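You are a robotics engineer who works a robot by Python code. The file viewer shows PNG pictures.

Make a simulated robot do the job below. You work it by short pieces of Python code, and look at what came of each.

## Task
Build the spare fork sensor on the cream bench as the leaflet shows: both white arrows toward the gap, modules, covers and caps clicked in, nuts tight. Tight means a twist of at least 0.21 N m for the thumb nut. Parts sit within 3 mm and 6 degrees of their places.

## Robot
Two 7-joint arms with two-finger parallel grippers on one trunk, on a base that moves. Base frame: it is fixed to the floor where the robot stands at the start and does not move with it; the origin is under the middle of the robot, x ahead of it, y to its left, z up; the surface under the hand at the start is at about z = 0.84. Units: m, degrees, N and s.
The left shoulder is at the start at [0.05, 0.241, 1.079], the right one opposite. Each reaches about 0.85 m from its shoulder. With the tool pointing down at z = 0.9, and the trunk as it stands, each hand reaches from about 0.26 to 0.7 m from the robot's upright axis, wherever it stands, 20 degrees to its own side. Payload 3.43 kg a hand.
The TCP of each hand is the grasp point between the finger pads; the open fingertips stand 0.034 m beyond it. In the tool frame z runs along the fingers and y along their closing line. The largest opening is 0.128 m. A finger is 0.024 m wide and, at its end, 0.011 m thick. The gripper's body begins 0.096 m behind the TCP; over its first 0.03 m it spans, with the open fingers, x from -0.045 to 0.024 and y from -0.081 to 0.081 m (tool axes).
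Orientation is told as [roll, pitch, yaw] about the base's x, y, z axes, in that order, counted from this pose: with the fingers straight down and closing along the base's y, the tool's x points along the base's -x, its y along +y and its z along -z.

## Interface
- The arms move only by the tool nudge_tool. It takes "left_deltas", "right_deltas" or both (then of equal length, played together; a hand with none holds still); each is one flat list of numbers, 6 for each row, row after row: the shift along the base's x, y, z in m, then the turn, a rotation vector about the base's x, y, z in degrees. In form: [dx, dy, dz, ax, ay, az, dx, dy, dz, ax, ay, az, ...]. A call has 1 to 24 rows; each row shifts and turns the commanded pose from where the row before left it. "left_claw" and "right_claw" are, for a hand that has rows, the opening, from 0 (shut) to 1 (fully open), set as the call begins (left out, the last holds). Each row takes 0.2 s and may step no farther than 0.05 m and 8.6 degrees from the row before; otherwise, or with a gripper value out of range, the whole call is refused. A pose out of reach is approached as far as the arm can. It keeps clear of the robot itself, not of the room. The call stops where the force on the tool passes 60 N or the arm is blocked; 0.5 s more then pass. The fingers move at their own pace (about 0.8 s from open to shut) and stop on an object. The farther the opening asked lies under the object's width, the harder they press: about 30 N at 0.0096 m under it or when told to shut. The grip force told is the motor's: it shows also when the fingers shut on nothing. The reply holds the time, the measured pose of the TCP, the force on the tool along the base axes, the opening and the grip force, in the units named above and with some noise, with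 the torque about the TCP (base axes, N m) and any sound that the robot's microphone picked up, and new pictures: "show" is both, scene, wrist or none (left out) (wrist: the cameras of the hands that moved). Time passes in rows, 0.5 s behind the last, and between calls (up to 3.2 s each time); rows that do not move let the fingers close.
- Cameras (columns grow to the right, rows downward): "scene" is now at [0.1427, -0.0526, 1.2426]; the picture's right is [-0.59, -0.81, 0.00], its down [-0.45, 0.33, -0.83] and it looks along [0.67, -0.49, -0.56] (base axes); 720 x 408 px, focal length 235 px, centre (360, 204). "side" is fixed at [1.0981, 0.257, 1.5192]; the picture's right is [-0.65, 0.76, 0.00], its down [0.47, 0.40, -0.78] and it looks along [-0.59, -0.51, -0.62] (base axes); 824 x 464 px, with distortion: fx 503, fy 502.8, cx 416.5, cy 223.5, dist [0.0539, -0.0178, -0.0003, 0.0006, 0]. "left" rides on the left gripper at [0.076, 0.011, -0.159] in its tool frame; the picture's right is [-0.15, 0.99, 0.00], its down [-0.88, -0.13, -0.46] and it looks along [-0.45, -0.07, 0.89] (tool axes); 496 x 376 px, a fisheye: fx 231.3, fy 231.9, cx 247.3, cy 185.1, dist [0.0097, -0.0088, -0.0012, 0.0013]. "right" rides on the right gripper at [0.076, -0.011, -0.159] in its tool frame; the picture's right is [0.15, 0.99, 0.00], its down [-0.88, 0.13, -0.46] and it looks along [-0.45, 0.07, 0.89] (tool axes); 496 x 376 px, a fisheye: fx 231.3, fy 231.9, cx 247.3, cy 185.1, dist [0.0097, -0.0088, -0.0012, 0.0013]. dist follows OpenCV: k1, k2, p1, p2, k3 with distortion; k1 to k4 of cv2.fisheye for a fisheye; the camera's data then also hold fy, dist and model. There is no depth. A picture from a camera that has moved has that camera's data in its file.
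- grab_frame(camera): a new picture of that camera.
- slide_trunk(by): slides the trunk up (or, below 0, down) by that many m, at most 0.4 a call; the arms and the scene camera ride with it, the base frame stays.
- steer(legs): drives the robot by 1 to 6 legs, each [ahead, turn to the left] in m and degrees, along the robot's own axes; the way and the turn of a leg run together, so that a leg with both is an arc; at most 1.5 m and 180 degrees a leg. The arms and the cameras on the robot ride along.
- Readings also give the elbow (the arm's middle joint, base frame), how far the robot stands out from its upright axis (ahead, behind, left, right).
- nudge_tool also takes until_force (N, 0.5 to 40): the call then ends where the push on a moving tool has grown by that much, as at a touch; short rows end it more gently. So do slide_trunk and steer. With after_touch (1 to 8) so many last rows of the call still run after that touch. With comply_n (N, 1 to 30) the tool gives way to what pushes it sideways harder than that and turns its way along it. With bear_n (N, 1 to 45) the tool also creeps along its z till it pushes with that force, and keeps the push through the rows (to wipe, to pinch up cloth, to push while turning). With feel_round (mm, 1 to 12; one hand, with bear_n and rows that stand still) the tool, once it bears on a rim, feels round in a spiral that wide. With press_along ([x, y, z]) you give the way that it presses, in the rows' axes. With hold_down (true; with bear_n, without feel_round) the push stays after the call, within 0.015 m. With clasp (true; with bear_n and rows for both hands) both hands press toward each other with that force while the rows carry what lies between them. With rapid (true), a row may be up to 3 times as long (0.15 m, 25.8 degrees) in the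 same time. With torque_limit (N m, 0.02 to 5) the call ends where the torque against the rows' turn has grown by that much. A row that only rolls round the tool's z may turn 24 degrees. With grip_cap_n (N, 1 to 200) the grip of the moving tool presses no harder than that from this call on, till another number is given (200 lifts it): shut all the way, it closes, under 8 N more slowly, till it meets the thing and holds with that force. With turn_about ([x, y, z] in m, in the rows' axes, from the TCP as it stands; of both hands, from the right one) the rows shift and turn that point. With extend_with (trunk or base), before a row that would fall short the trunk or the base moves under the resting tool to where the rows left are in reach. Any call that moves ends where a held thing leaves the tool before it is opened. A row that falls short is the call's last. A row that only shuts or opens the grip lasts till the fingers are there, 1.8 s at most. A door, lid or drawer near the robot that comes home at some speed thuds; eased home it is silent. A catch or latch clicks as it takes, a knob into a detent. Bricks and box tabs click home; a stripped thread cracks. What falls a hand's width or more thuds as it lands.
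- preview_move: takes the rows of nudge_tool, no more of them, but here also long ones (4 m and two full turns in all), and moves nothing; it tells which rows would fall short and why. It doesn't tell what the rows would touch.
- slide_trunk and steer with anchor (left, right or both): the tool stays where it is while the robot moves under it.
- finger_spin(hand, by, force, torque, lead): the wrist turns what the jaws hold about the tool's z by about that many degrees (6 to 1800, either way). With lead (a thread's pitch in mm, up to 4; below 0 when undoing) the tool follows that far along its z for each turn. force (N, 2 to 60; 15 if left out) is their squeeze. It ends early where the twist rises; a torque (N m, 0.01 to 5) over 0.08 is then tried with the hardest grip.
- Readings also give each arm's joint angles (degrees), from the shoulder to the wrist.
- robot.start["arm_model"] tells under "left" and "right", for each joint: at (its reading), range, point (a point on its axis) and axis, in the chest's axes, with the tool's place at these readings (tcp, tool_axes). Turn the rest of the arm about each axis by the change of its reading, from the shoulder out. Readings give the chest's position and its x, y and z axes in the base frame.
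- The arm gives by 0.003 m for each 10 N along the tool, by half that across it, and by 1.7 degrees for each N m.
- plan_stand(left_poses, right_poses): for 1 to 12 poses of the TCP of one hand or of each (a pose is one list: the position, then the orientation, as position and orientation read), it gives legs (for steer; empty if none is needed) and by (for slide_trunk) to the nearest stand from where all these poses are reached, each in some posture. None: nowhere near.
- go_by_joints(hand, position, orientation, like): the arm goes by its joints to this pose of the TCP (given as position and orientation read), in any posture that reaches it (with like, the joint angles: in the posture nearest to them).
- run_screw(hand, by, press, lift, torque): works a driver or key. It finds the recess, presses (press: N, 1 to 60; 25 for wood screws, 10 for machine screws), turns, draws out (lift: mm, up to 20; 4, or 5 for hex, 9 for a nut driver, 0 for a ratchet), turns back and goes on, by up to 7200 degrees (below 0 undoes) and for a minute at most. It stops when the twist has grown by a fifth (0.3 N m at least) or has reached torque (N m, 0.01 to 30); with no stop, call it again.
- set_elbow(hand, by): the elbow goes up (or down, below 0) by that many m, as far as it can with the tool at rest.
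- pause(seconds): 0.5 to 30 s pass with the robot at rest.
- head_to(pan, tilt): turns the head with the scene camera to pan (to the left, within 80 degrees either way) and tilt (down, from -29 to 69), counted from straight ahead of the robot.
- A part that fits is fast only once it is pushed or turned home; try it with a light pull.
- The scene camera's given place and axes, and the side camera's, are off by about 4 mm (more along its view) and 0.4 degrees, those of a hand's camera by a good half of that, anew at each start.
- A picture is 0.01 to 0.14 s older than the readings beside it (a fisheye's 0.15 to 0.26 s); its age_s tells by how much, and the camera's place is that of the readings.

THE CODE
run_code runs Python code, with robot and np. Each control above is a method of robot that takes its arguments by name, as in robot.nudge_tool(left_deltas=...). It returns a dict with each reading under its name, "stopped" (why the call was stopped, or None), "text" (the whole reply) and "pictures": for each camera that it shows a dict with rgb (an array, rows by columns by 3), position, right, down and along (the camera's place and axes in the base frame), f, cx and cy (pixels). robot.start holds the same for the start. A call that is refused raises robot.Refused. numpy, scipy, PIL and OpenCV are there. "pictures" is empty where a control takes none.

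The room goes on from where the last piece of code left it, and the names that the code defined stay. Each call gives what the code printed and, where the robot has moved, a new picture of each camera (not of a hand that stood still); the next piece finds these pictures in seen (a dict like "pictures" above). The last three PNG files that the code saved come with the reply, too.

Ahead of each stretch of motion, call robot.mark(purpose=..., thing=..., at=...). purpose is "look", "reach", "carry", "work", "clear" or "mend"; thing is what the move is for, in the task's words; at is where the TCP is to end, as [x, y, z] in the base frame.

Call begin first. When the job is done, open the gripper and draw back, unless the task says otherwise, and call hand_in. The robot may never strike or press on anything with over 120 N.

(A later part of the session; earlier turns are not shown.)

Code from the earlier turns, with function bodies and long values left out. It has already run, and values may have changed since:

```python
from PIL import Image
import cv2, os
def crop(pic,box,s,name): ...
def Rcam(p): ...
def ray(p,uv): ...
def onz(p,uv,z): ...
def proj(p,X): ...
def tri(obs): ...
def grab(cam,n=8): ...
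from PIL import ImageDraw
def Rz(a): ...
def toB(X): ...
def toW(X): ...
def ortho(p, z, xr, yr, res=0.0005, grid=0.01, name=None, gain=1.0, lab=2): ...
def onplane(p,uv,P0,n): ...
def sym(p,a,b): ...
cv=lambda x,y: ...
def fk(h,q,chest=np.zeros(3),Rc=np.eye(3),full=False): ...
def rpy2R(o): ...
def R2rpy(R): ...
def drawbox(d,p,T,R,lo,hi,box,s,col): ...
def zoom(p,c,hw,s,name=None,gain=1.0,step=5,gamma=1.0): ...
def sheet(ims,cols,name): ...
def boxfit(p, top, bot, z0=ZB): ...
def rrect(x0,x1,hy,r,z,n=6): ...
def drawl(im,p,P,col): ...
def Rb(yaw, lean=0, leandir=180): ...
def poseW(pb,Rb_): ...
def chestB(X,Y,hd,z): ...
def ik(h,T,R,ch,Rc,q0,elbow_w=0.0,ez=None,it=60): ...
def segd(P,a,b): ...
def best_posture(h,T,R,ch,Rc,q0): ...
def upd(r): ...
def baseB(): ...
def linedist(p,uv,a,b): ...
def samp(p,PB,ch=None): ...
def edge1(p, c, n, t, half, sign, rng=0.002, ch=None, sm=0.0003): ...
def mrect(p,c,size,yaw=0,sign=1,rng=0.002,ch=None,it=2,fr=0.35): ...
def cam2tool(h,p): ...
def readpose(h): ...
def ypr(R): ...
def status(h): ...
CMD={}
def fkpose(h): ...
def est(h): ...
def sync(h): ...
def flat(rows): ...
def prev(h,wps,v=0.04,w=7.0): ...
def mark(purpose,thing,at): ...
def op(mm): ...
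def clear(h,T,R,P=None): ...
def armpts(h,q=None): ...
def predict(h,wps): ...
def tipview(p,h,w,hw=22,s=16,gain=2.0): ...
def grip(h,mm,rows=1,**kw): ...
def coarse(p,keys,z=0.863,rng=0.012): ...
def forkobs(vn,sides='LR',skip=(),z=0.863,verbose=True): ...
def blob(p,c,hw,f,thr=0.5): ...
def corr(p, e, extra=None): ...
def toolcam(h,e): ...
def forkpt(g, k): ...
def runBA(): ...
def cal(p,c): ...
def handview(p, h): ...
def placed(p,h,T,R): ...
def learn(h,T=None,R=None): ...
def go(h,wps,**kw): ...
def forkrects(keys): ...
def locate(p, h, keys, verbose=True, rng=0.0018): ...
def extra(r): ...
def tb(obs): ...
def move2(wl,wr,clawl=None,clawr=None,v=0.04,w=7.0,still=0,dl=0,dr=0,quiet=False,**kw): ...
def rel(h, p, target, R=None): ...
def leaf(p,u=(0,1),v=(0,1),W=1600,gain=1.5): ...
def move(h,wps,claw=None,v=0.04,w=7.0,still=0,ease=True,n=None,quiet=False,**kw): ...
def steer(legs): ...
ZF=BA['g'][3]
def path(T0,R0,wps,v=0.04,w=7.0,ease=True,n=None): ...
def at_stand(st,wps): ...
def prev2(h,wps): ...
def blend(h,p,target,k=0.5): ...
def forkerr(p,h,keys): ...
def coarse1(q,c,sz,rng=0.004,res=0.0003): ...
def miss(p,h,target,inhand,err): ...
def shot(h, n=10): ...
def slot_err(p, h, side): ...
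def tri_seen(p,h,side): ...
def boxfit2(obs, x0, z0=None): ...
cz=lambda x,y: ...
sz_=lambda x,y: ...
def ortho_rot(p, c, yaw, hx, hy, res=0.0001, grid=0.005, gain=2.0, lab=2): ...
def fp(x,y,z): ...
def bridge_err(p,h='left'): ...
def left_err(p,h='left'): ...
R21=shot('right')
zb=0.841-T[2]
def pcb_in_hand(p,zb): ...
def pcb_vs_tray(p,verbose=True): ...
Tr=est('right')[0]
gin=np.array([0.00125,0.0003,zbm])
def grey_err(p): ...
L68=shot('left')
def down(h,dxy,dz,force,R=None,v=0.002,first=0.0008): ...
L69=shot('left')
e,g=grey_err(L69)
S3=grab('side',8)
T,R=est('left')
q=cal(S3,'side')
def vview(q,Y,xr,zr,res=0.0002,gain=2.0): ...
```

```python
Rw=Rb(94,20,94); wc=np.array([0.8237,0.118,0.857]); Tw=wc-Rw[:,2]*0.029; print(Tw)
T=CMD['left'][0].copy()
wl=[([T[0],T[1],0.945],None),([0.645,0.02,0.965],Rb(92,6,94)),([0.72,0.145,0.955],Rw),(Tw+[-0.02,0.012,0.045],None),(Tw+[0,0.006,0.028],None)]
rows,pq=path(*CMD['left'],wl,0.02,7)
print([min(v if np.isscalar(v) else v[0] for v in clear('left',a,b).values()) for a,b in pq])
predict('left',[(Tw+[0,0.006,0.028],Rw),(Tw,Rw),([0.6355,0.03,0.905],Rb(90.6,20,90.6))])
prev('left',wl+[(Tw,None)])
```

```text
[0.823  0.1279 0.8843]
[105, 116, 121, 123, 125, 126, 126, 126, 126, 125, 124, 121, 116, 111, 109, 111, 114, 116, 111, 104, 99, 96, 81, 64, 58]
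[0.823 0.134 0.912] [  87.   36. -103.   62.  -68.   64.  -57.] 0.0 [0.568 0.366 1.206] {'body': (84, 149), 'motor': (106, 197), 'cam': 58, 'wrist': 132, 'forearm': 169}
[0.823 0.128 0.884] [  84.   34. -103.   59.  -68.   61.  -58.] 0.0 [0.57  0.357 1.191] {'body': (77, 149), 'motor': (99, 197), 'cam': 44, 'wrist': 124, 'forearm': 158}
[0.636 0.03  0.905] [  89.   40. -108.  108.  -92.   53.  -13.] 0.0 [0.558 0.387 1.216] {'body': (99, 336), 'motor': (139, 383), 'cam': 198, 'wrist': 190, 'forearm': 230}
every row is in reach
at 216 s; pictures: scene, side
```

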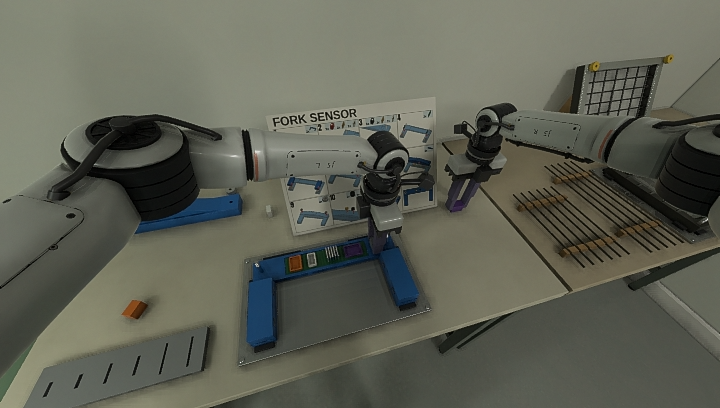

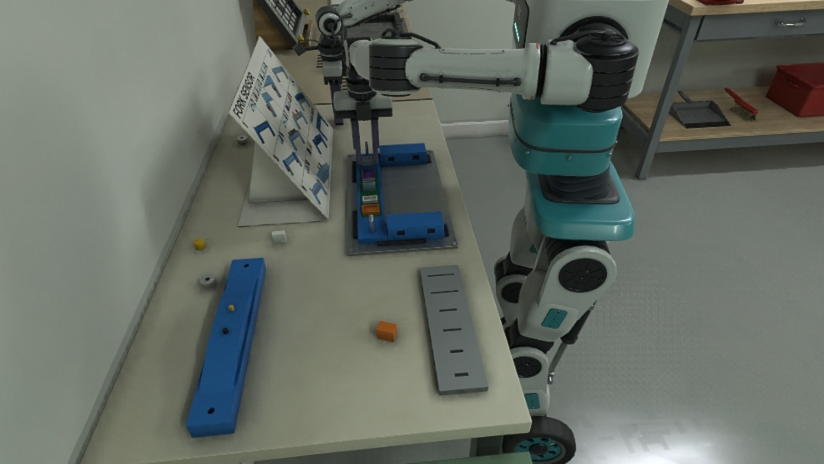

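```python
Rw=Rb(94,18,94); Tw=wc-Rw[:,2]*0.029
mark('clear','grey terminal block',[T[0],T[1],0.945])
r=grip('left',35)
wl=[([T[0],T[1],0.945],None),([0.645,0.02,0.965],Rb(92,6,94)),([0.72,0.145,0.955],Rw),(Tw+[-0.02,0.01,0.045],None),(Tw+[0,0.004,0.028],None)]
tp=np.array([0.6372,-0.080]); Tr0=CMD['right'][0].copy()
wr=[(Tr0+[0,0,0.025],None),([0.69,-0.37,0.945],None),([0.645,-0.20,0.965],Rb(180.65)),([tp[0],tp[1]-0.02,0.958],None),([tp[0],tp[1],0.94],None),([tp[0],tp[1],0.9138],None)]
mark('carry','purple module',[tp[0],tp[1],0.904])
r=move2(wl,wr,v=0.04,still=3,dr=2)
R28=shot('right'); L70=shot('left'); T,R=est('right'); hr=handview(R28,'right')
zt=0.862-Tr[2]; zbm=0.839-Tr[2]
sheet([ortho(hr,z,(-0.03,0.025),(-0.03,0.03),0.0001,0.005,None,2.5,2) for z in(zt,zbm,0.8645-T[2])]+[zoom(R28,(247,155),(30,27),10,gain=2.5)],2,'a.png')
ortho_rot(cal(L70,'left'),[0.8237,0.118,0.862],4,0.03,0.03,0.00012,0.005,1.6).save('b.png')
```

```text
left read [ 637.3 -136.7  897.9] [-0.  -0.2 90.4] cam [ 635.4 -137.3  898.6] [-0.04 -0.17 90.46] w 34.9 grip 0.2 F [ 0.1  0.4 -0.8] M [-0.01  0.01  0.02] q [88.3, -5.3, -106.0, 67.3, -85.3, 75.0, -7.7] elb [0.576 0.147 1.212]
cmd [823.1 130.9 912.6] [ 0. 18. 94.] rows 17
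left read [821.7 131.9 912.8] [-0.1 17.7 93.3] cam [821.8 132.9 914.1] [-0.1  17.62 93.39] w 34.9 grip 0.0 F [-0.1  0.5 -0.7] M [-0.01 -0.02  0.03] q [84.9, 35.3, -98.3, 61.6, -73.6, 67.2, -54.9] elb [0.567 0.362 1.2  ]
cmd [637.2 -80.  913.8] [   0.      0.   -179.35] rows 17
right read [638.3 -79.5 915.3] [   0.1    0.3 -179.2] cam [640.3 -78.6 915.2] [   0.08    0.09 -179.18] w 34.8 grip 30.2 F [-0.4 -0.3 -1.1] M [-0.01  0.    0.  ] q [94.3, 12.0, -109.4, 87.1, -84.8, 71.9, 63.0] elb [ 0.493 -0.326  1.243]
at 221 s; pictures: scene, right, left, side, a.png, b.png
```

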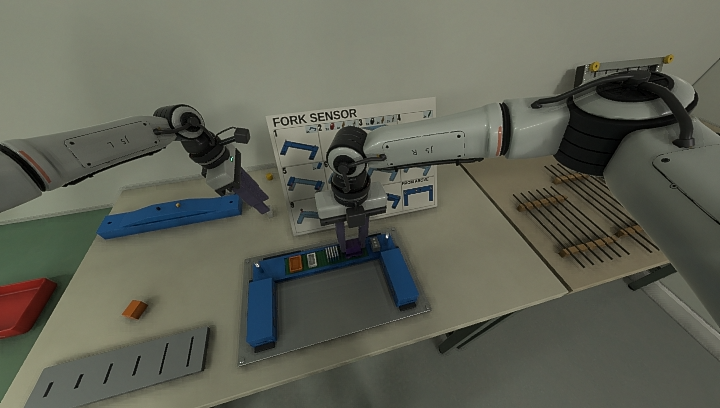

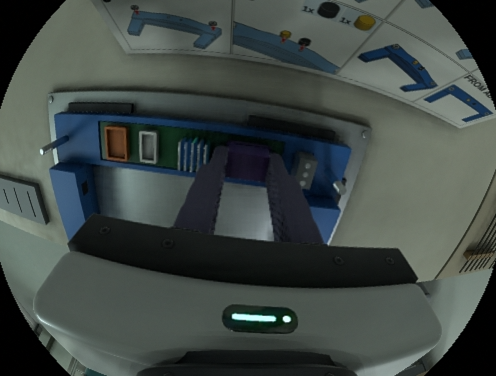

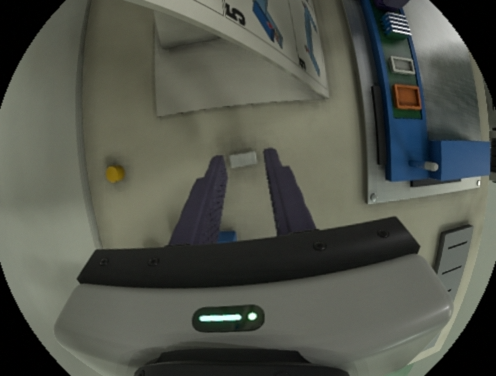

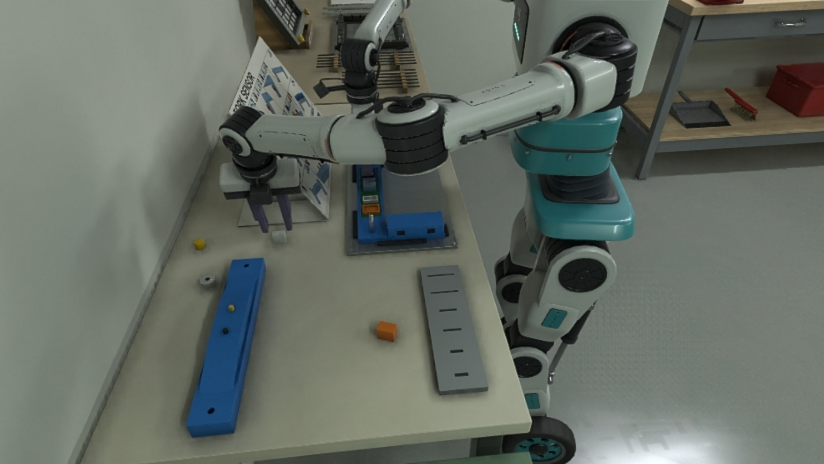

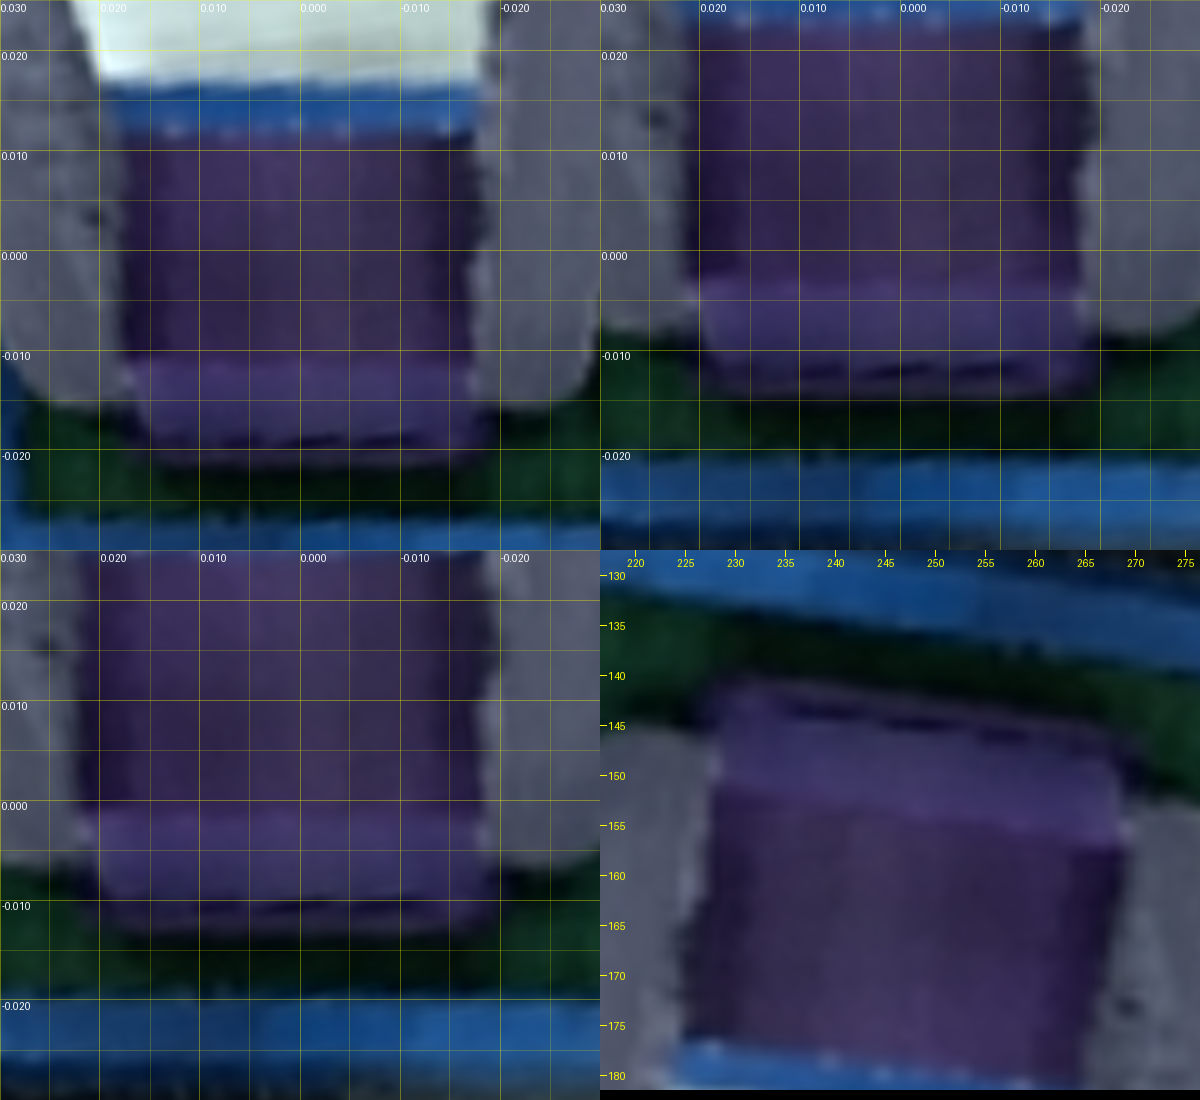

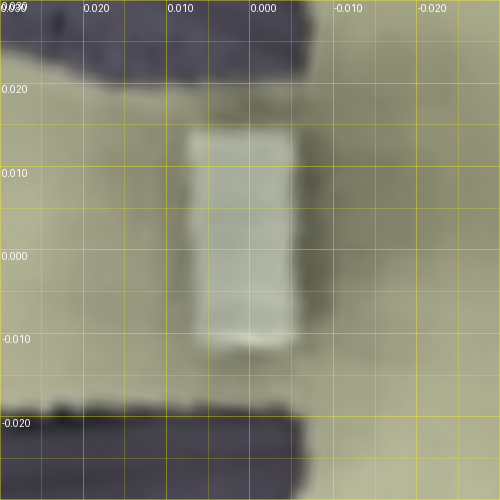

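```python
hv=handview(R21,'right')
def ring(q,c,size,ch,yaw=0,w=0.003):
    # centre lines of a socket's bright rim
    a=np.radians(yaw); ex=np.array([np.cos(a),np.sin(a),0]);ey=np.array([-np.sin(a),np.cos(a),0]); c=np.array(c,float); out=[]
    for n,t,L,W in((ex,ey,size[0],size[1]),(-ex,ey,size[0],size[1]),(ey,ex,size[1],size[0]),(-ey,ex,size[1],size[0])):
        o=edge1(q,c+n*L/2,n,t,W*0.25,-1,0.0014,ch)[0]; i=edge1(q,c+n*(L/2-w),n,t,W*0.25,1,0.0014,ch)[0]
        out.append((L/2+o,L/2-w+i))
    out=np.array(out); m=out.mean(1)
    return c+ex*(m[0]-m[1])/2+ey*(m[2]-m[3])/2,np.array([m[0]+m[1],m[2]+m[3]]),out
for h in(0.006,0.007,0.008):
    print('h',h)
    for nm,y,sz,ch in(('orange',-0.0873,(0.0375,0.0272),[1,0,0]),('white',-0.049,(0.0335,0.0195),[.3,.4,.3]),('purple',0.0515,(0.0315,0.0435),[.5,0,.5])):
        c=np.array([0.0005,y,zb+h])
        for i in range(2): c,s,o=ring(hv,c,sz,ch)
        print(nm,(c*1e3).round(2),(s*1e3).round(2),(o*1e3).round(1).tolist())
ortho(hv,zb+0.007,(-0.03,0.03),(-0.115,0.09),0.00016,0.005,'a.png',1.8,2)
```

```text
h 0.006
orange [  1.38 -87.67 -37.9 ] [34.42 24.56] [[19.0, 15.5], [18.7, 15.7], [13.6, 11.0], [13.8, 10.8]]
white [  1.41 -49.24 -37.9 ] [30.12 16.58] [[16.5, 13.6], [16.6, 13.5], [9.9, 6.7], [9.7, 6.9]]
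purple [  1.45  51.62 -37.9 ] [28.19 40.06] [[15.6, 12.6], [15.5, 12.7], [21.6, 18.5], [21.2, 18.8]]
h 0.007
orange [  0.99 -87.28 -36.9 ] [34.25 24.43] [[18.8, 15.4], [18.6, 15.6], [13.5, 10.9], [13.7, 10.7]]
white [  1.02 -49.05 -36.9 ] [29.97 16.5 ] [[16.4, 13.6], [16.5, 13.4], [9.9, 6.6], [9.6, 6.9]]
purple [  1.06  51.29 -36.9 ] [28.05 39.88] [[15.5, 12.5], [15.4, 12.6], [21.4, 18.4], [21.2, 18.8]]
h 0.008
orange [  0.6  -86.89 -35.9 ] [34.07 24.3 ] [[18.7, 15.3], [18.5, 15.6], [13.4, 10.9], [13.6, 10.7]]
white [  0.63 -48.85 -35.9 ] [29.81 16.41] [[16.3, 13.5], [16.5, 13.4], [9.8, 6.6], [9.6, 6.8]]
purple [  0.67  50.96 -35.9 ] [27.9  39.69] [[15.5, 12.4], [15.4, 12.5], [21.3, 18.2], [21.2, 18.8]]
at 221 s; pictures: a.png
```

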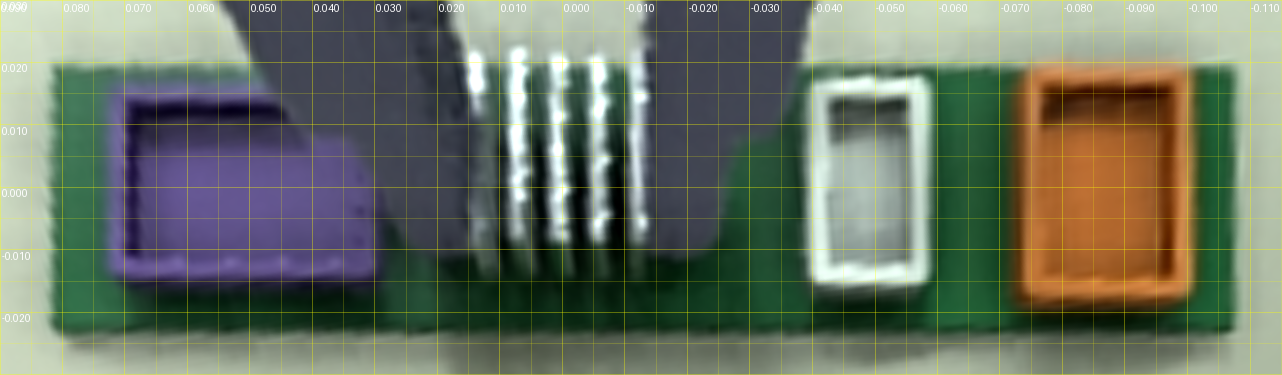

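```python
ZS=0.8653
def board_now(p,h,show=None):
    q=cal(p,h); ey=Rz(np.radians(0.65))@[0,1.,0]; ex=Rz(np.radians(0.65))@[1.,0,0]; c0=fp(0.1198,0,ZS)+[0,-0.0008,0]; res={}
    for nm,y,sz,ch in(('orange',0.074,(0.037,0.027),[1,0,0]),('white',0.036,(0.033,0.019),[1,0,0])):
        c=c0+ey*y
        for i in range(3): c,s,o=ring(q,c,sz,ch,0.65)
        res[nm]=c-c0-ey*y; print(nm,(res[nm]*1e3).round(2),(s*1e3).round(2))
    c=c0-ey*0.064
    print('purple back wall outer',[round(edge1(q,c+ex*0.0155+ey*y,ex,ey,0.004,-1,0.002,[.5,0,.5])[0]*1e3,2) for y in(-0.012,0,0.012)])
    print('purple back wall ends',round(edge1(q,c+ex*0.014+ey*0.0215,ey,ex,0.0006,-1,0.003,[.5,-.5,.5])[0]*1e3,2),round(-edge1(q,c+ex*0.014-ey*0.0215,-ey,ex,0.0006,-1,0.003,[.5,-.5,.5])[0]*1e3,2))
    t=np.r_[c0[:2],ZF]
    print('tray right end',round(-edge1(q,t+ex*0.017-ey*0.0985,-ey,ex,0.003,1,0.002,[0,0,1])[0]*1e3,2),'left end',round(edge1(q,t+ey*0.0985,ey,ex,0.012,1,0.002,[0,0,1])[0]*1e3,2))
    print('tray back',[round(edge1(q,t+ex*0.0225+ey*y,ex,ey,0.006,1,0.002,[0,0,1])[0]*1e3,2) for y in(0.07,0.02,-0.03,-0.064,-0.09)])
    if show: ortho(q,ZS,(0.61,0.67),(-0.135,-0.03),0.0001,0.005,show,4,2)
    return c0,res
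c0,res=board_now(R28,'right','a.png'); print(c0, cam2tool('right',R28)[0])
```

```text
orange [-0.93  0.54  0.  ] [34.08 24.09]
white [-1.05  0.47  0.  ] [30.16 16.27]
purple back wall outer [np.float64(0.69), np.float64(0.83), np.float64(0.76)]
purple back wall ends -0.79 0.53
tray right end 0.43 left end 1.25
tray back [np.float64(-0.6), np.float64(-0.71), np.float64(-0.75), np.float64(-1.18), np.float64(-1.11)]
[ 0.636  -0.0161  0.8653] [ 0.6393 -0.0791  0.9152]
at 221 s; pictures: a.png
```

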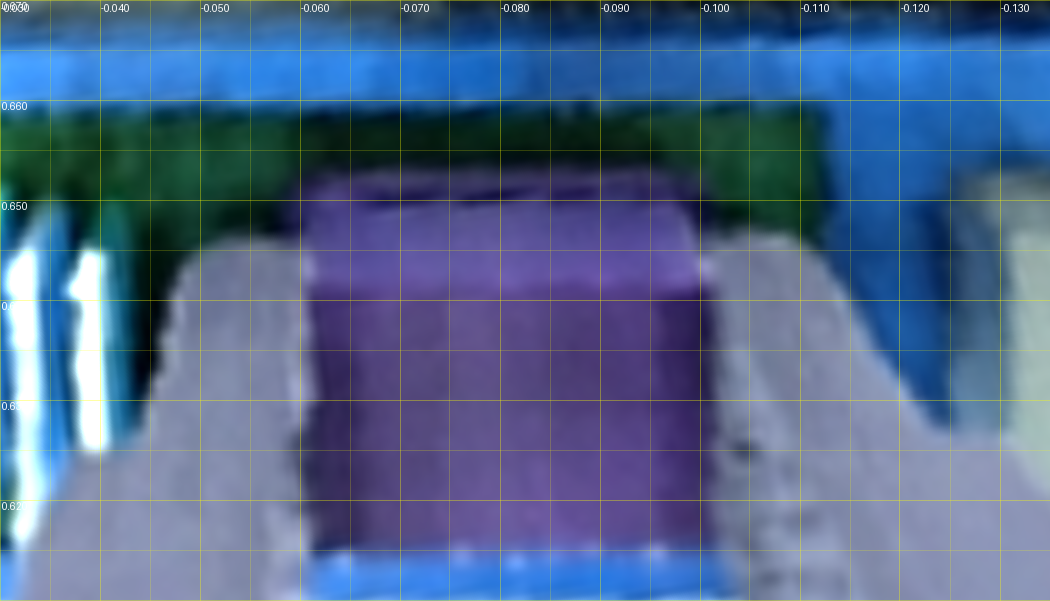

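```python
uin=np.array([0.0004,0.0002,zbm])
T=CMD['right'][0].copy()
r=move('right',[(T+[-0.0022,-0.0002,-0.0012],None)],v=0.002,still=3,ease=False)
R29=shot('right'); c0,res=board_now(R29,'right','a.png')
eyb=Rz(np.radians(0.65))@[0,1.,0]
d=miss(R29,'right',c0-eyb*0.064,uin,(res['white']*2-res['orange']*0.5)/1.5); print(ypr(cam2tool('right',R29)[1]))
```

```text
cmd [635.  -80.2 912.6] [   0.      0.   -179.35] rows 5
right read [636.3 -81.  913.1] [   0.1    0.3 -179.3] cam [638.2 -80.2 913. ] [   0.06    0.04 -179.36] w 34.8 grip 29.9 F [-0.3  0.6 -0.3] M [-0.06  0.02  0.  ] q [94.2, 12.2, -109.5, 87.7, -84.9, 71.7, 63.4] elb [ 0.492 -0.328  1.239]
orange [-0.05 -1.02  0.  ] [33.79 23.86]
white [-0.31 -0.85  0.  ] [29.92 16.02]
purple back wall outer [np.float64(1.22), np.float64(1.13), np.float64(0.85)]
purple back wall ends -0.51 -0.28
tray right end -0.35 left end -0.5
tray back [np.float64(0.11), np.float64(-0.17), np.float64(-0.5), np.float64(-0.8), np.float64(-0.73)]
to go [-0.67 -0.02 -1.97]
[   0.08    0.17 -179.33]
at 222 s; pictures: scene, side, a.png
```

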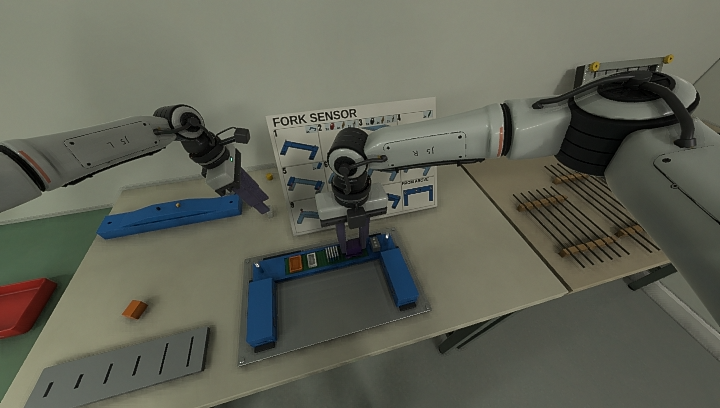

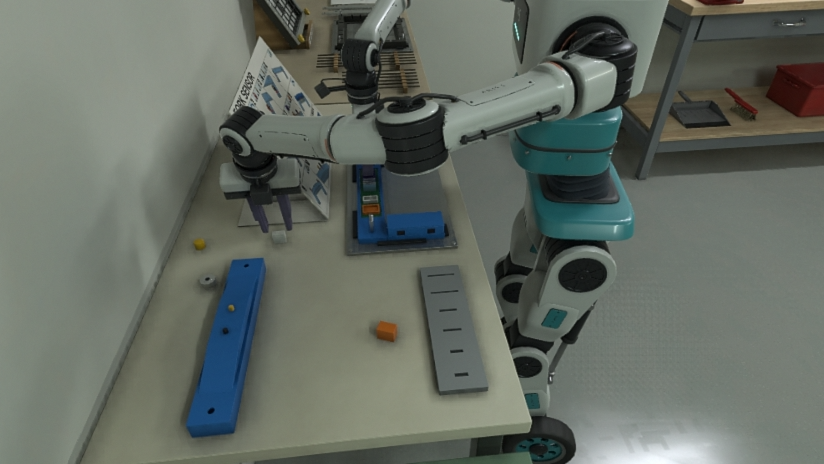

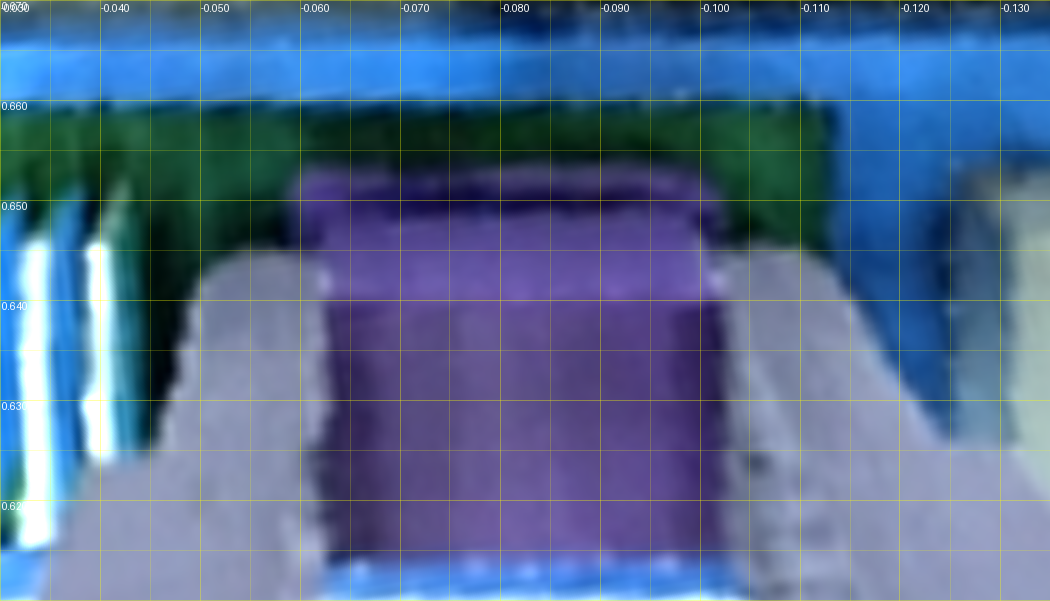

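```python
mark('work','purple module',[0.636,-0.0805,0.904])
r=down('right',np.array([-0.001,0.0002]),0.014,8,first=0.0005)
R30=shot('right'); c0,res=board_now(R30,'right','a.png')
d=miss(R30,'right',c0-eyb*0.064,uin,(res['white']*2-res['orange']*0.5)/1.5); print(ypr(cam2tool('right',R30)[1]))
```

```text
['heard: snap', "stopped in row 8 (right hand): the force on the tool changed by as much as was asked; the commanded pose now lies on the row's line, as far along as the tool got"]
cmd [635.9 -79.9 907.6] [   0.12    0.12 -179.27] rows 8
right read [635.8 -80.8 907.8] [   0.1    0.3 -179.2] cam [636.  -79.  907.3] [   0.14   -0.06 -179.34] w 34.8 grip 30.3 F [ 2.  -0.7  0.7] M [-0.01  0.04  0.02] q [93.7, 12.1, -109.8, 87.7, -85.6, 71.3, 63.7] elb [ 0.494 -0.325  1.24 ]
orange [-0.41 -0.06  0.  ] [33.88 23.94]
white [-0.65  0.09  0.  ] [30.07 16.  ]
purple back wall outer [np.float64(0.6), np.float64(0.75), np.float64(0.5)]
purple back wall ends -0.38 0.33
tray right end -0.38 left end 0.03
tray back [np.float64(0.03), np.float64(-0.2), np.float64(-0.54), np.float64(-0.74), np.float64(-0.84)]
to go [0.36 0.24 3.51]
[   0.12    0.12 -179.27]
at 224 s; pictures: scene, right, side, a.png
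```

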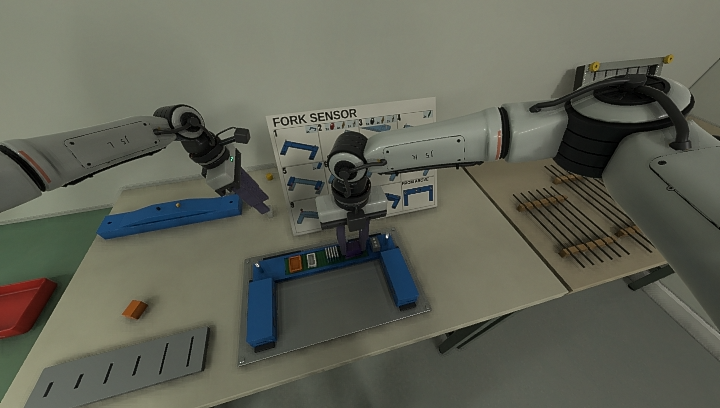

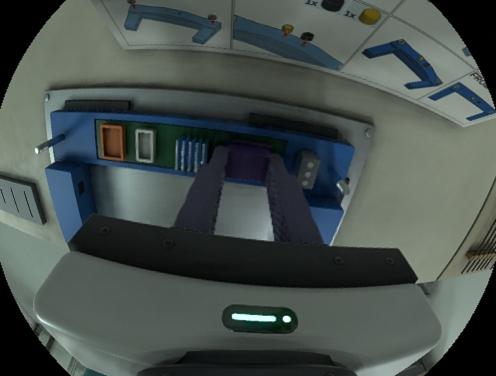

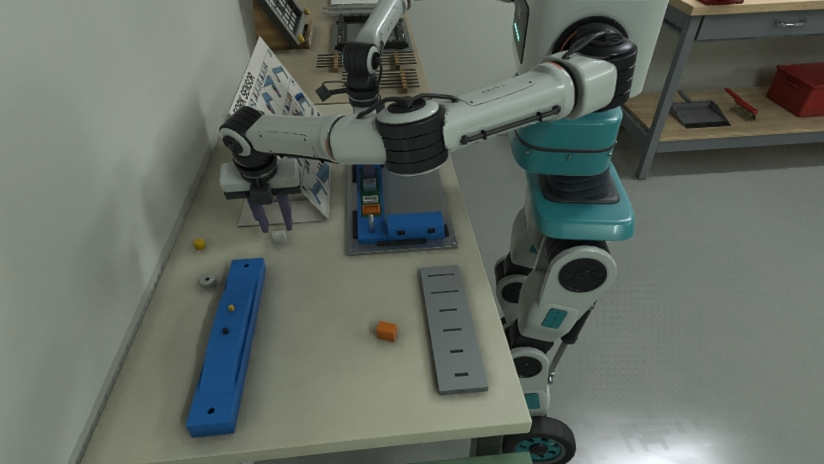

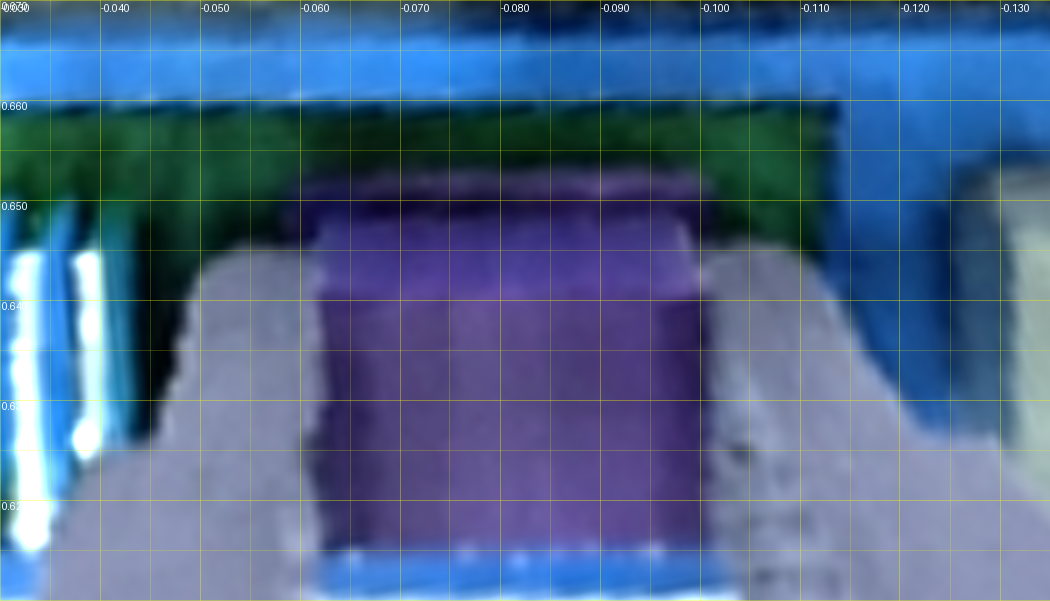

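```python
r=down('right',np.array([0.0008,0.0]),0.009,14,v=0.003)
R31=shot('right'); T=CMD['right'][0].copy()
r=move('right',[(T+[0,0,0.002],None)],v=0.003,ease=False,still=2)
R32=shot('right')
sheet([zoom(x,(255,158),(50,22),10,gain=3) for x in(R30,R31,R32)],1,'a.png')
```

```text
["stopped in row 4 (right hand): the force on the tool changed by as much as was asked; the commanded pose now lies on the row's line, as far along as the tool got"]
cmd [636.1 -79.8 907.6] [   0.18    0.12 -179.35] rows 4
right read [636.  -80.7 907.8] [   0.2    0.3 -179.3] cam [636.3 -78.9 907.3] [   0.16   -0.06 -179.4 ] w 34.8 grip 29.9 F [ 0.8 -0.8  1.2] M [-0.01  0.05 -0.01] q [93.6, 12.1, -109.7, 87.7, -85.6, 71.3, 63.8] elb [ 0.494 -0.326  1.237]
cmd [634.8 -80.  909.6] [   0.      0.   -179.35] rows 3
right read [635.1 -79.5 908. ] [   0.4    0.1 -179.3] cam [637.6 -78.6 908.3] [   0.4    -0.01 -179.29] w 34.8 grip 29.5 F [ 0.7 -2.1 -1. ] M [-0.17  0.    0.01] q [93.7, 11.8, -109.7, 87.5, -85.5, 71.6, 63.8] elb [ 0.493 -0.324  1.238]
at 226 s; pictures: scene, side, a.png
```

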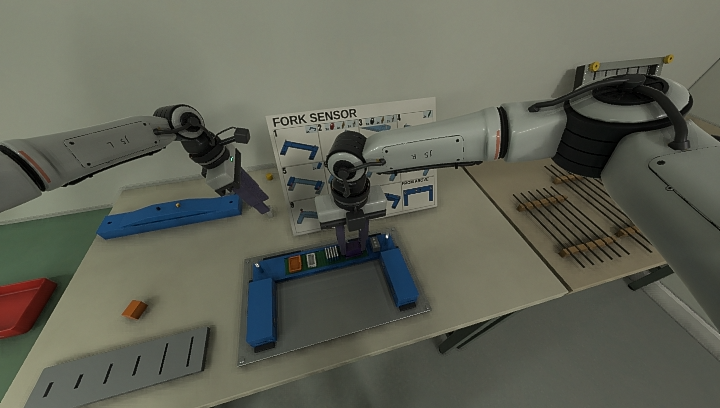

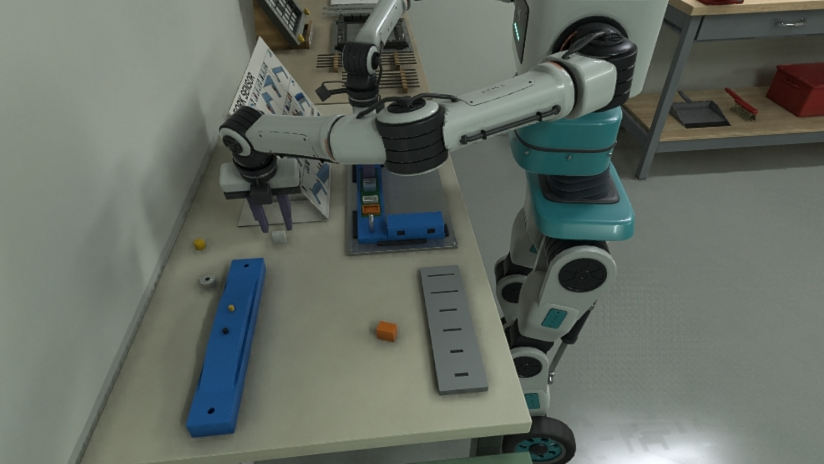

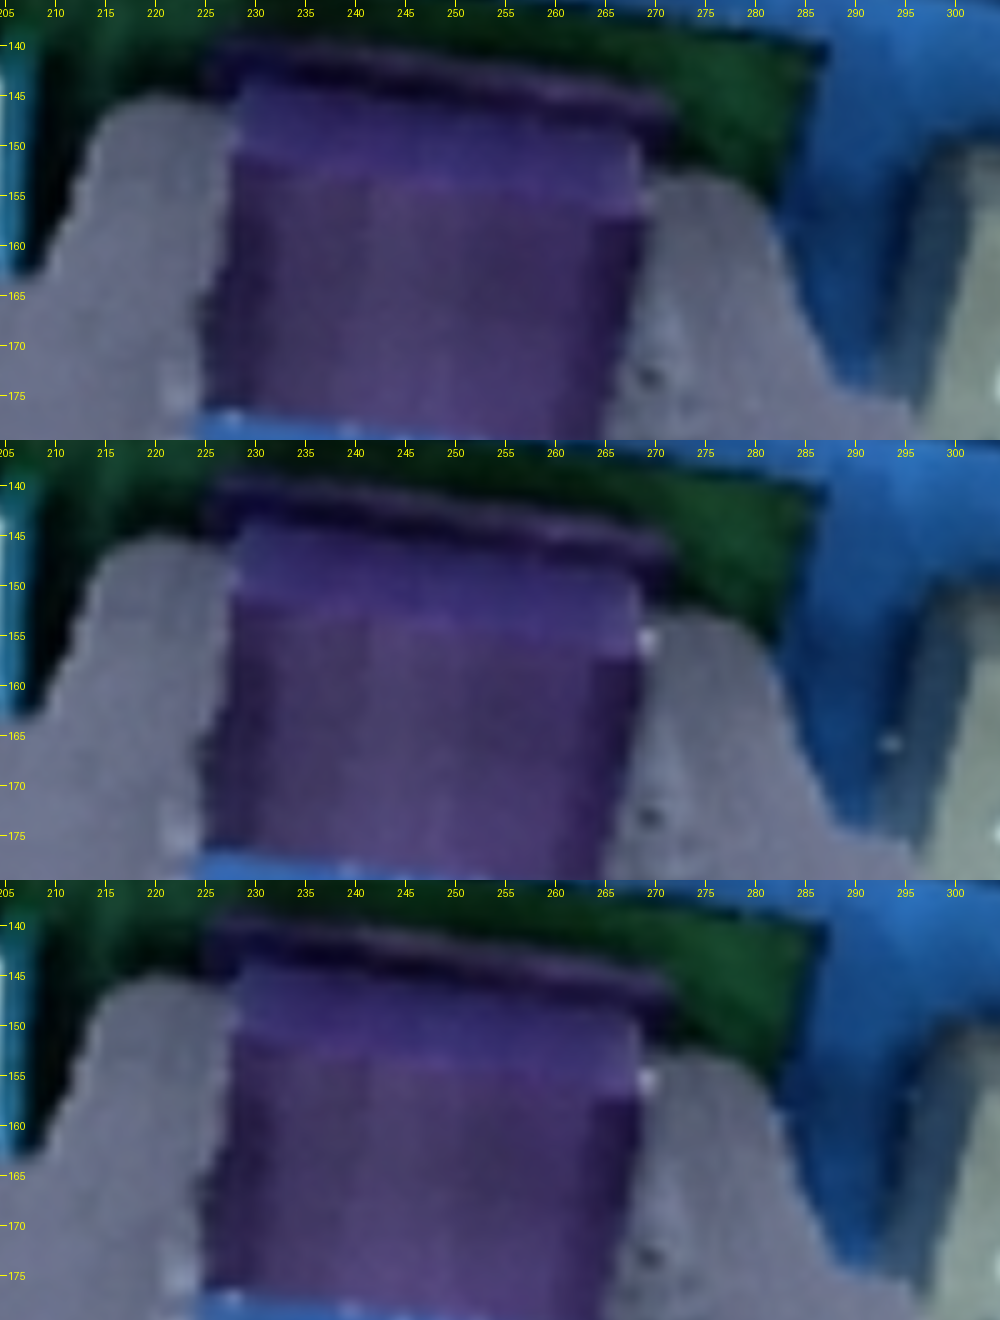

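```python
r=move('right',[(T+[0,0,-0.0012],None)],v=0.003,ease=False,quiet=True)
mark('clear','purple module',[0.47,-0.335,1.05])
r=grip('right',41)
Rw=Rb(95.6,18,95.6); wc=np.array([0.8258,0.118,0.857]); Tw=wc-Rw[:,2]*0.029
wr=[([T[0],T[1],0.95],None),([0.60,-0.14,0.99],Rb(190)),([0.47,-0.335,1.05],Rb(245))]
wl=[(Tw+[0,0,0.014],Rw),(Tw,None)]
mark('reach','white module',Tw)
r=move2(wl,wr,v=0.04,dl=4)
r=grip('left',12,rows=2)
L71=shot('left'); Tl,Rl=est('left'); print(Tl,ypr(Rl))
q=cal(L71,'left')
sheet([ortho_rot(q,[0.8251,0.1187,z],5.3,0.025,0.025,0.0001,0.005,1.8) for z in(0.862,0.839)],2,'a.png')
```

```text
right read [635.6 -79.3 908.6] [   0.3    0.  -179.1] cam [635.9 -76.6 908.7] [   0.01   -0.03 -179.22] w 41.0 grip 0.1 F [-0.2 -0.6  0.1] M [-0.03  0.    0.03] q [93.5, 11.9, -109.7, 87.4, -85.5, 71.4, 63.6] elb [ 0.493 -0.327  1.24 ]
cmd [824.9 126.9 884.6] [ 0.  18.  95.6] rows 12
left read [822.4 128.6 887.4] [ 0.1 17.8 94.8] cam [822.  127.9 886.5] [ 0.11 17.71 94.87] w 34.9 grip 0.1 F [-0.9 -0.7 -0.6] M [0.04 0.01 0.  ] q [82.1, 33.9, -98.6, 59.7, -74.3, 64.4, -54.3] elb [0.571 0.358 1.188]
cmd [ 470. -335. 1050.] [   0.    0. -115.] rows 12
right read [ 471.3 -335.1 1050.3] [   0.1    0.2 -114.7] cam [ 471.1 -335.  1050.9] [   0.07    0.12 -114.78] w 41.0 grip 0.0 F [-0.4  0.   0.4] M [-0.01  0.04  0.  ] q [111.9, 74.1, -100.8, 129.4, -79.0, 94.0, -19.9] elb [ 0.246 -0.534  1.259]
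left read [822.3 128.5 887.6] [ 0.  17.8 94.8] cam [822.1 127.7 886.6] [ 0.09 17.73 94.85] w 24.9 grip 30.2 F [ 0.3 -0.   0. ] M [-0.   -0.04  0.02] q [82.1, 33.9, -98.6, 59.7, -74.3, 64.4, -54.3] elb [0.571 0.358 1.188]
[0.8222 0.1281 0.8871] [ 0.05 17.76 94.83]
at 231 s; pictures: scene, right, left, side, a.png
```

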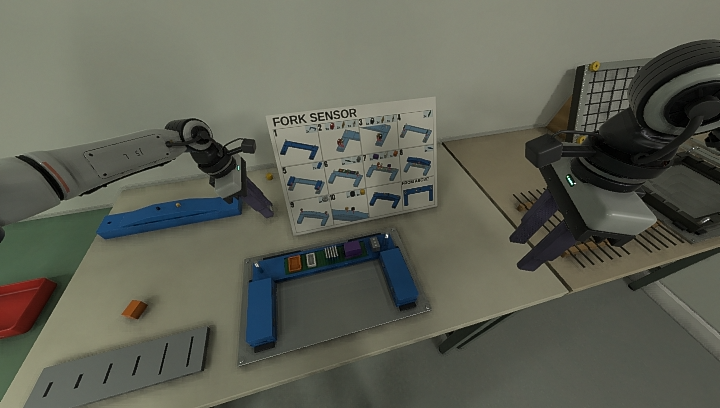

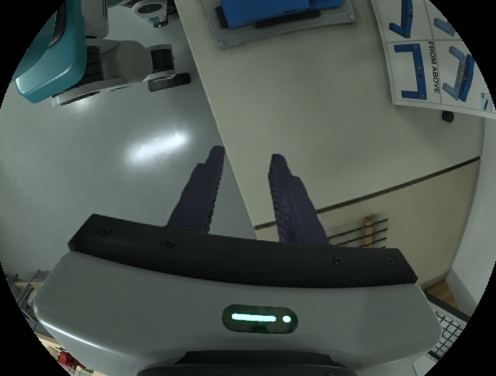

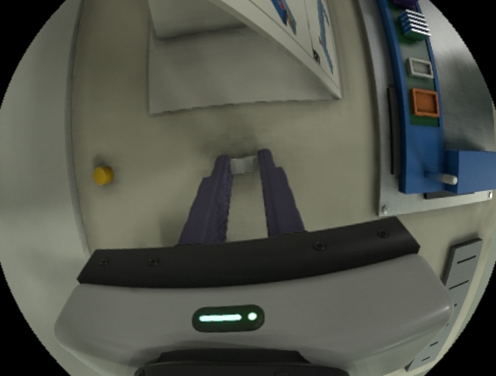

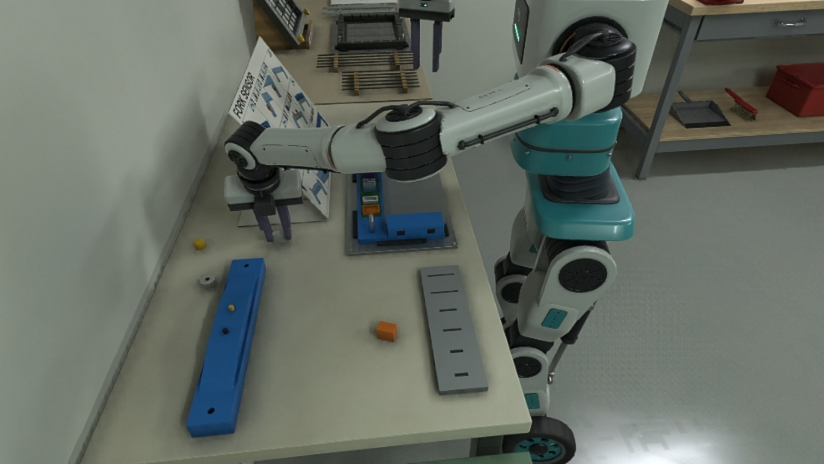

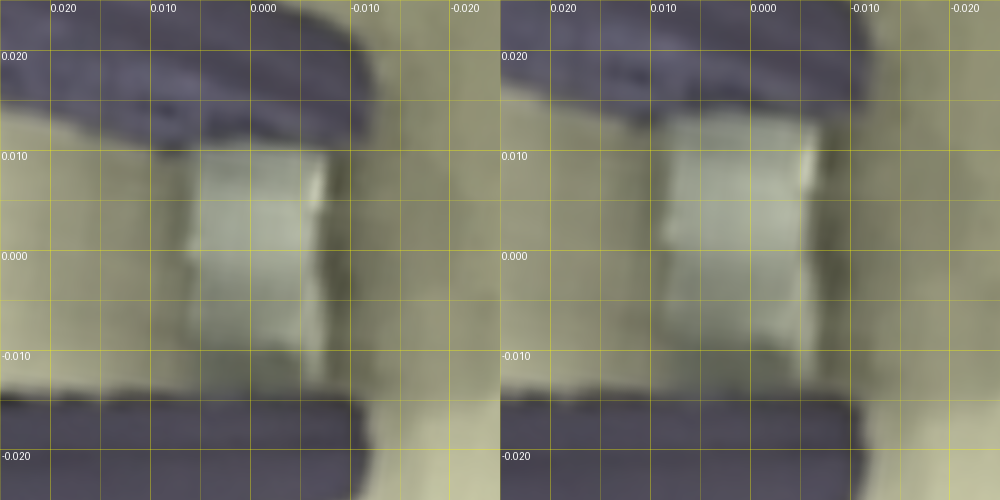

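```python
wb=Rl.T@(np.array([0.8229,0.118,0.839])-Tl); print(wb)
Rp=Rb(90.6,17.9,90.6); ws=c0+eyb*0.036+[-0.0006,0,0]; tg=ws+[0,0,0.0032]-Rp@wb; print(tg)
mark('carry','white module',tg-[0,0,0.007])
T=CMD['left'][0].copy()
wps=[(T+[-0.002,0.001,0.02],None),([0.78,0.135,0.945],None),([0.66,0.075,0.965],Rp),(tg+[0,0.004,0.028],None),(tg,None)]
r=move('left',wps,v=0.035,still=3)
L72=shot('left'); q=cal(L72,'left'); T,R=est('left'); P=T+R@wb; print(P,ws)
sheet([ortho(q,z,(0.605,0.665),(-0.02,0.08),0.00012,0.005,None,2.2,2) for z in(P[2]+0.023,ZS)],1,'a.png')
```

```text
[-0.005   0.0001  0.0489]
[0.635  0.0301 0.9166]
cmd [635.   30.1 916.6] [ 0.  17.9 90.6] rows 13
left read [632.4  32.4 916.5] [ 0.  17.7 89.9] cam [633.   34.1 917.9] [-0.06 17.71 89.89] w 24.9 grip 29.6 F [ 0.4 -0.1  0. ] M [-0.01 -0.02 -0.01] q [88.3, 40.5, -104.1, 108.8, -92.3, 58.7, -12.6] elb [0.559 0.387 1.214]
[0.6327 0.0232 0.8691] [0.635  0.0199 0.8653]
at 234 s; pictures: scene, left, side, a.png
```

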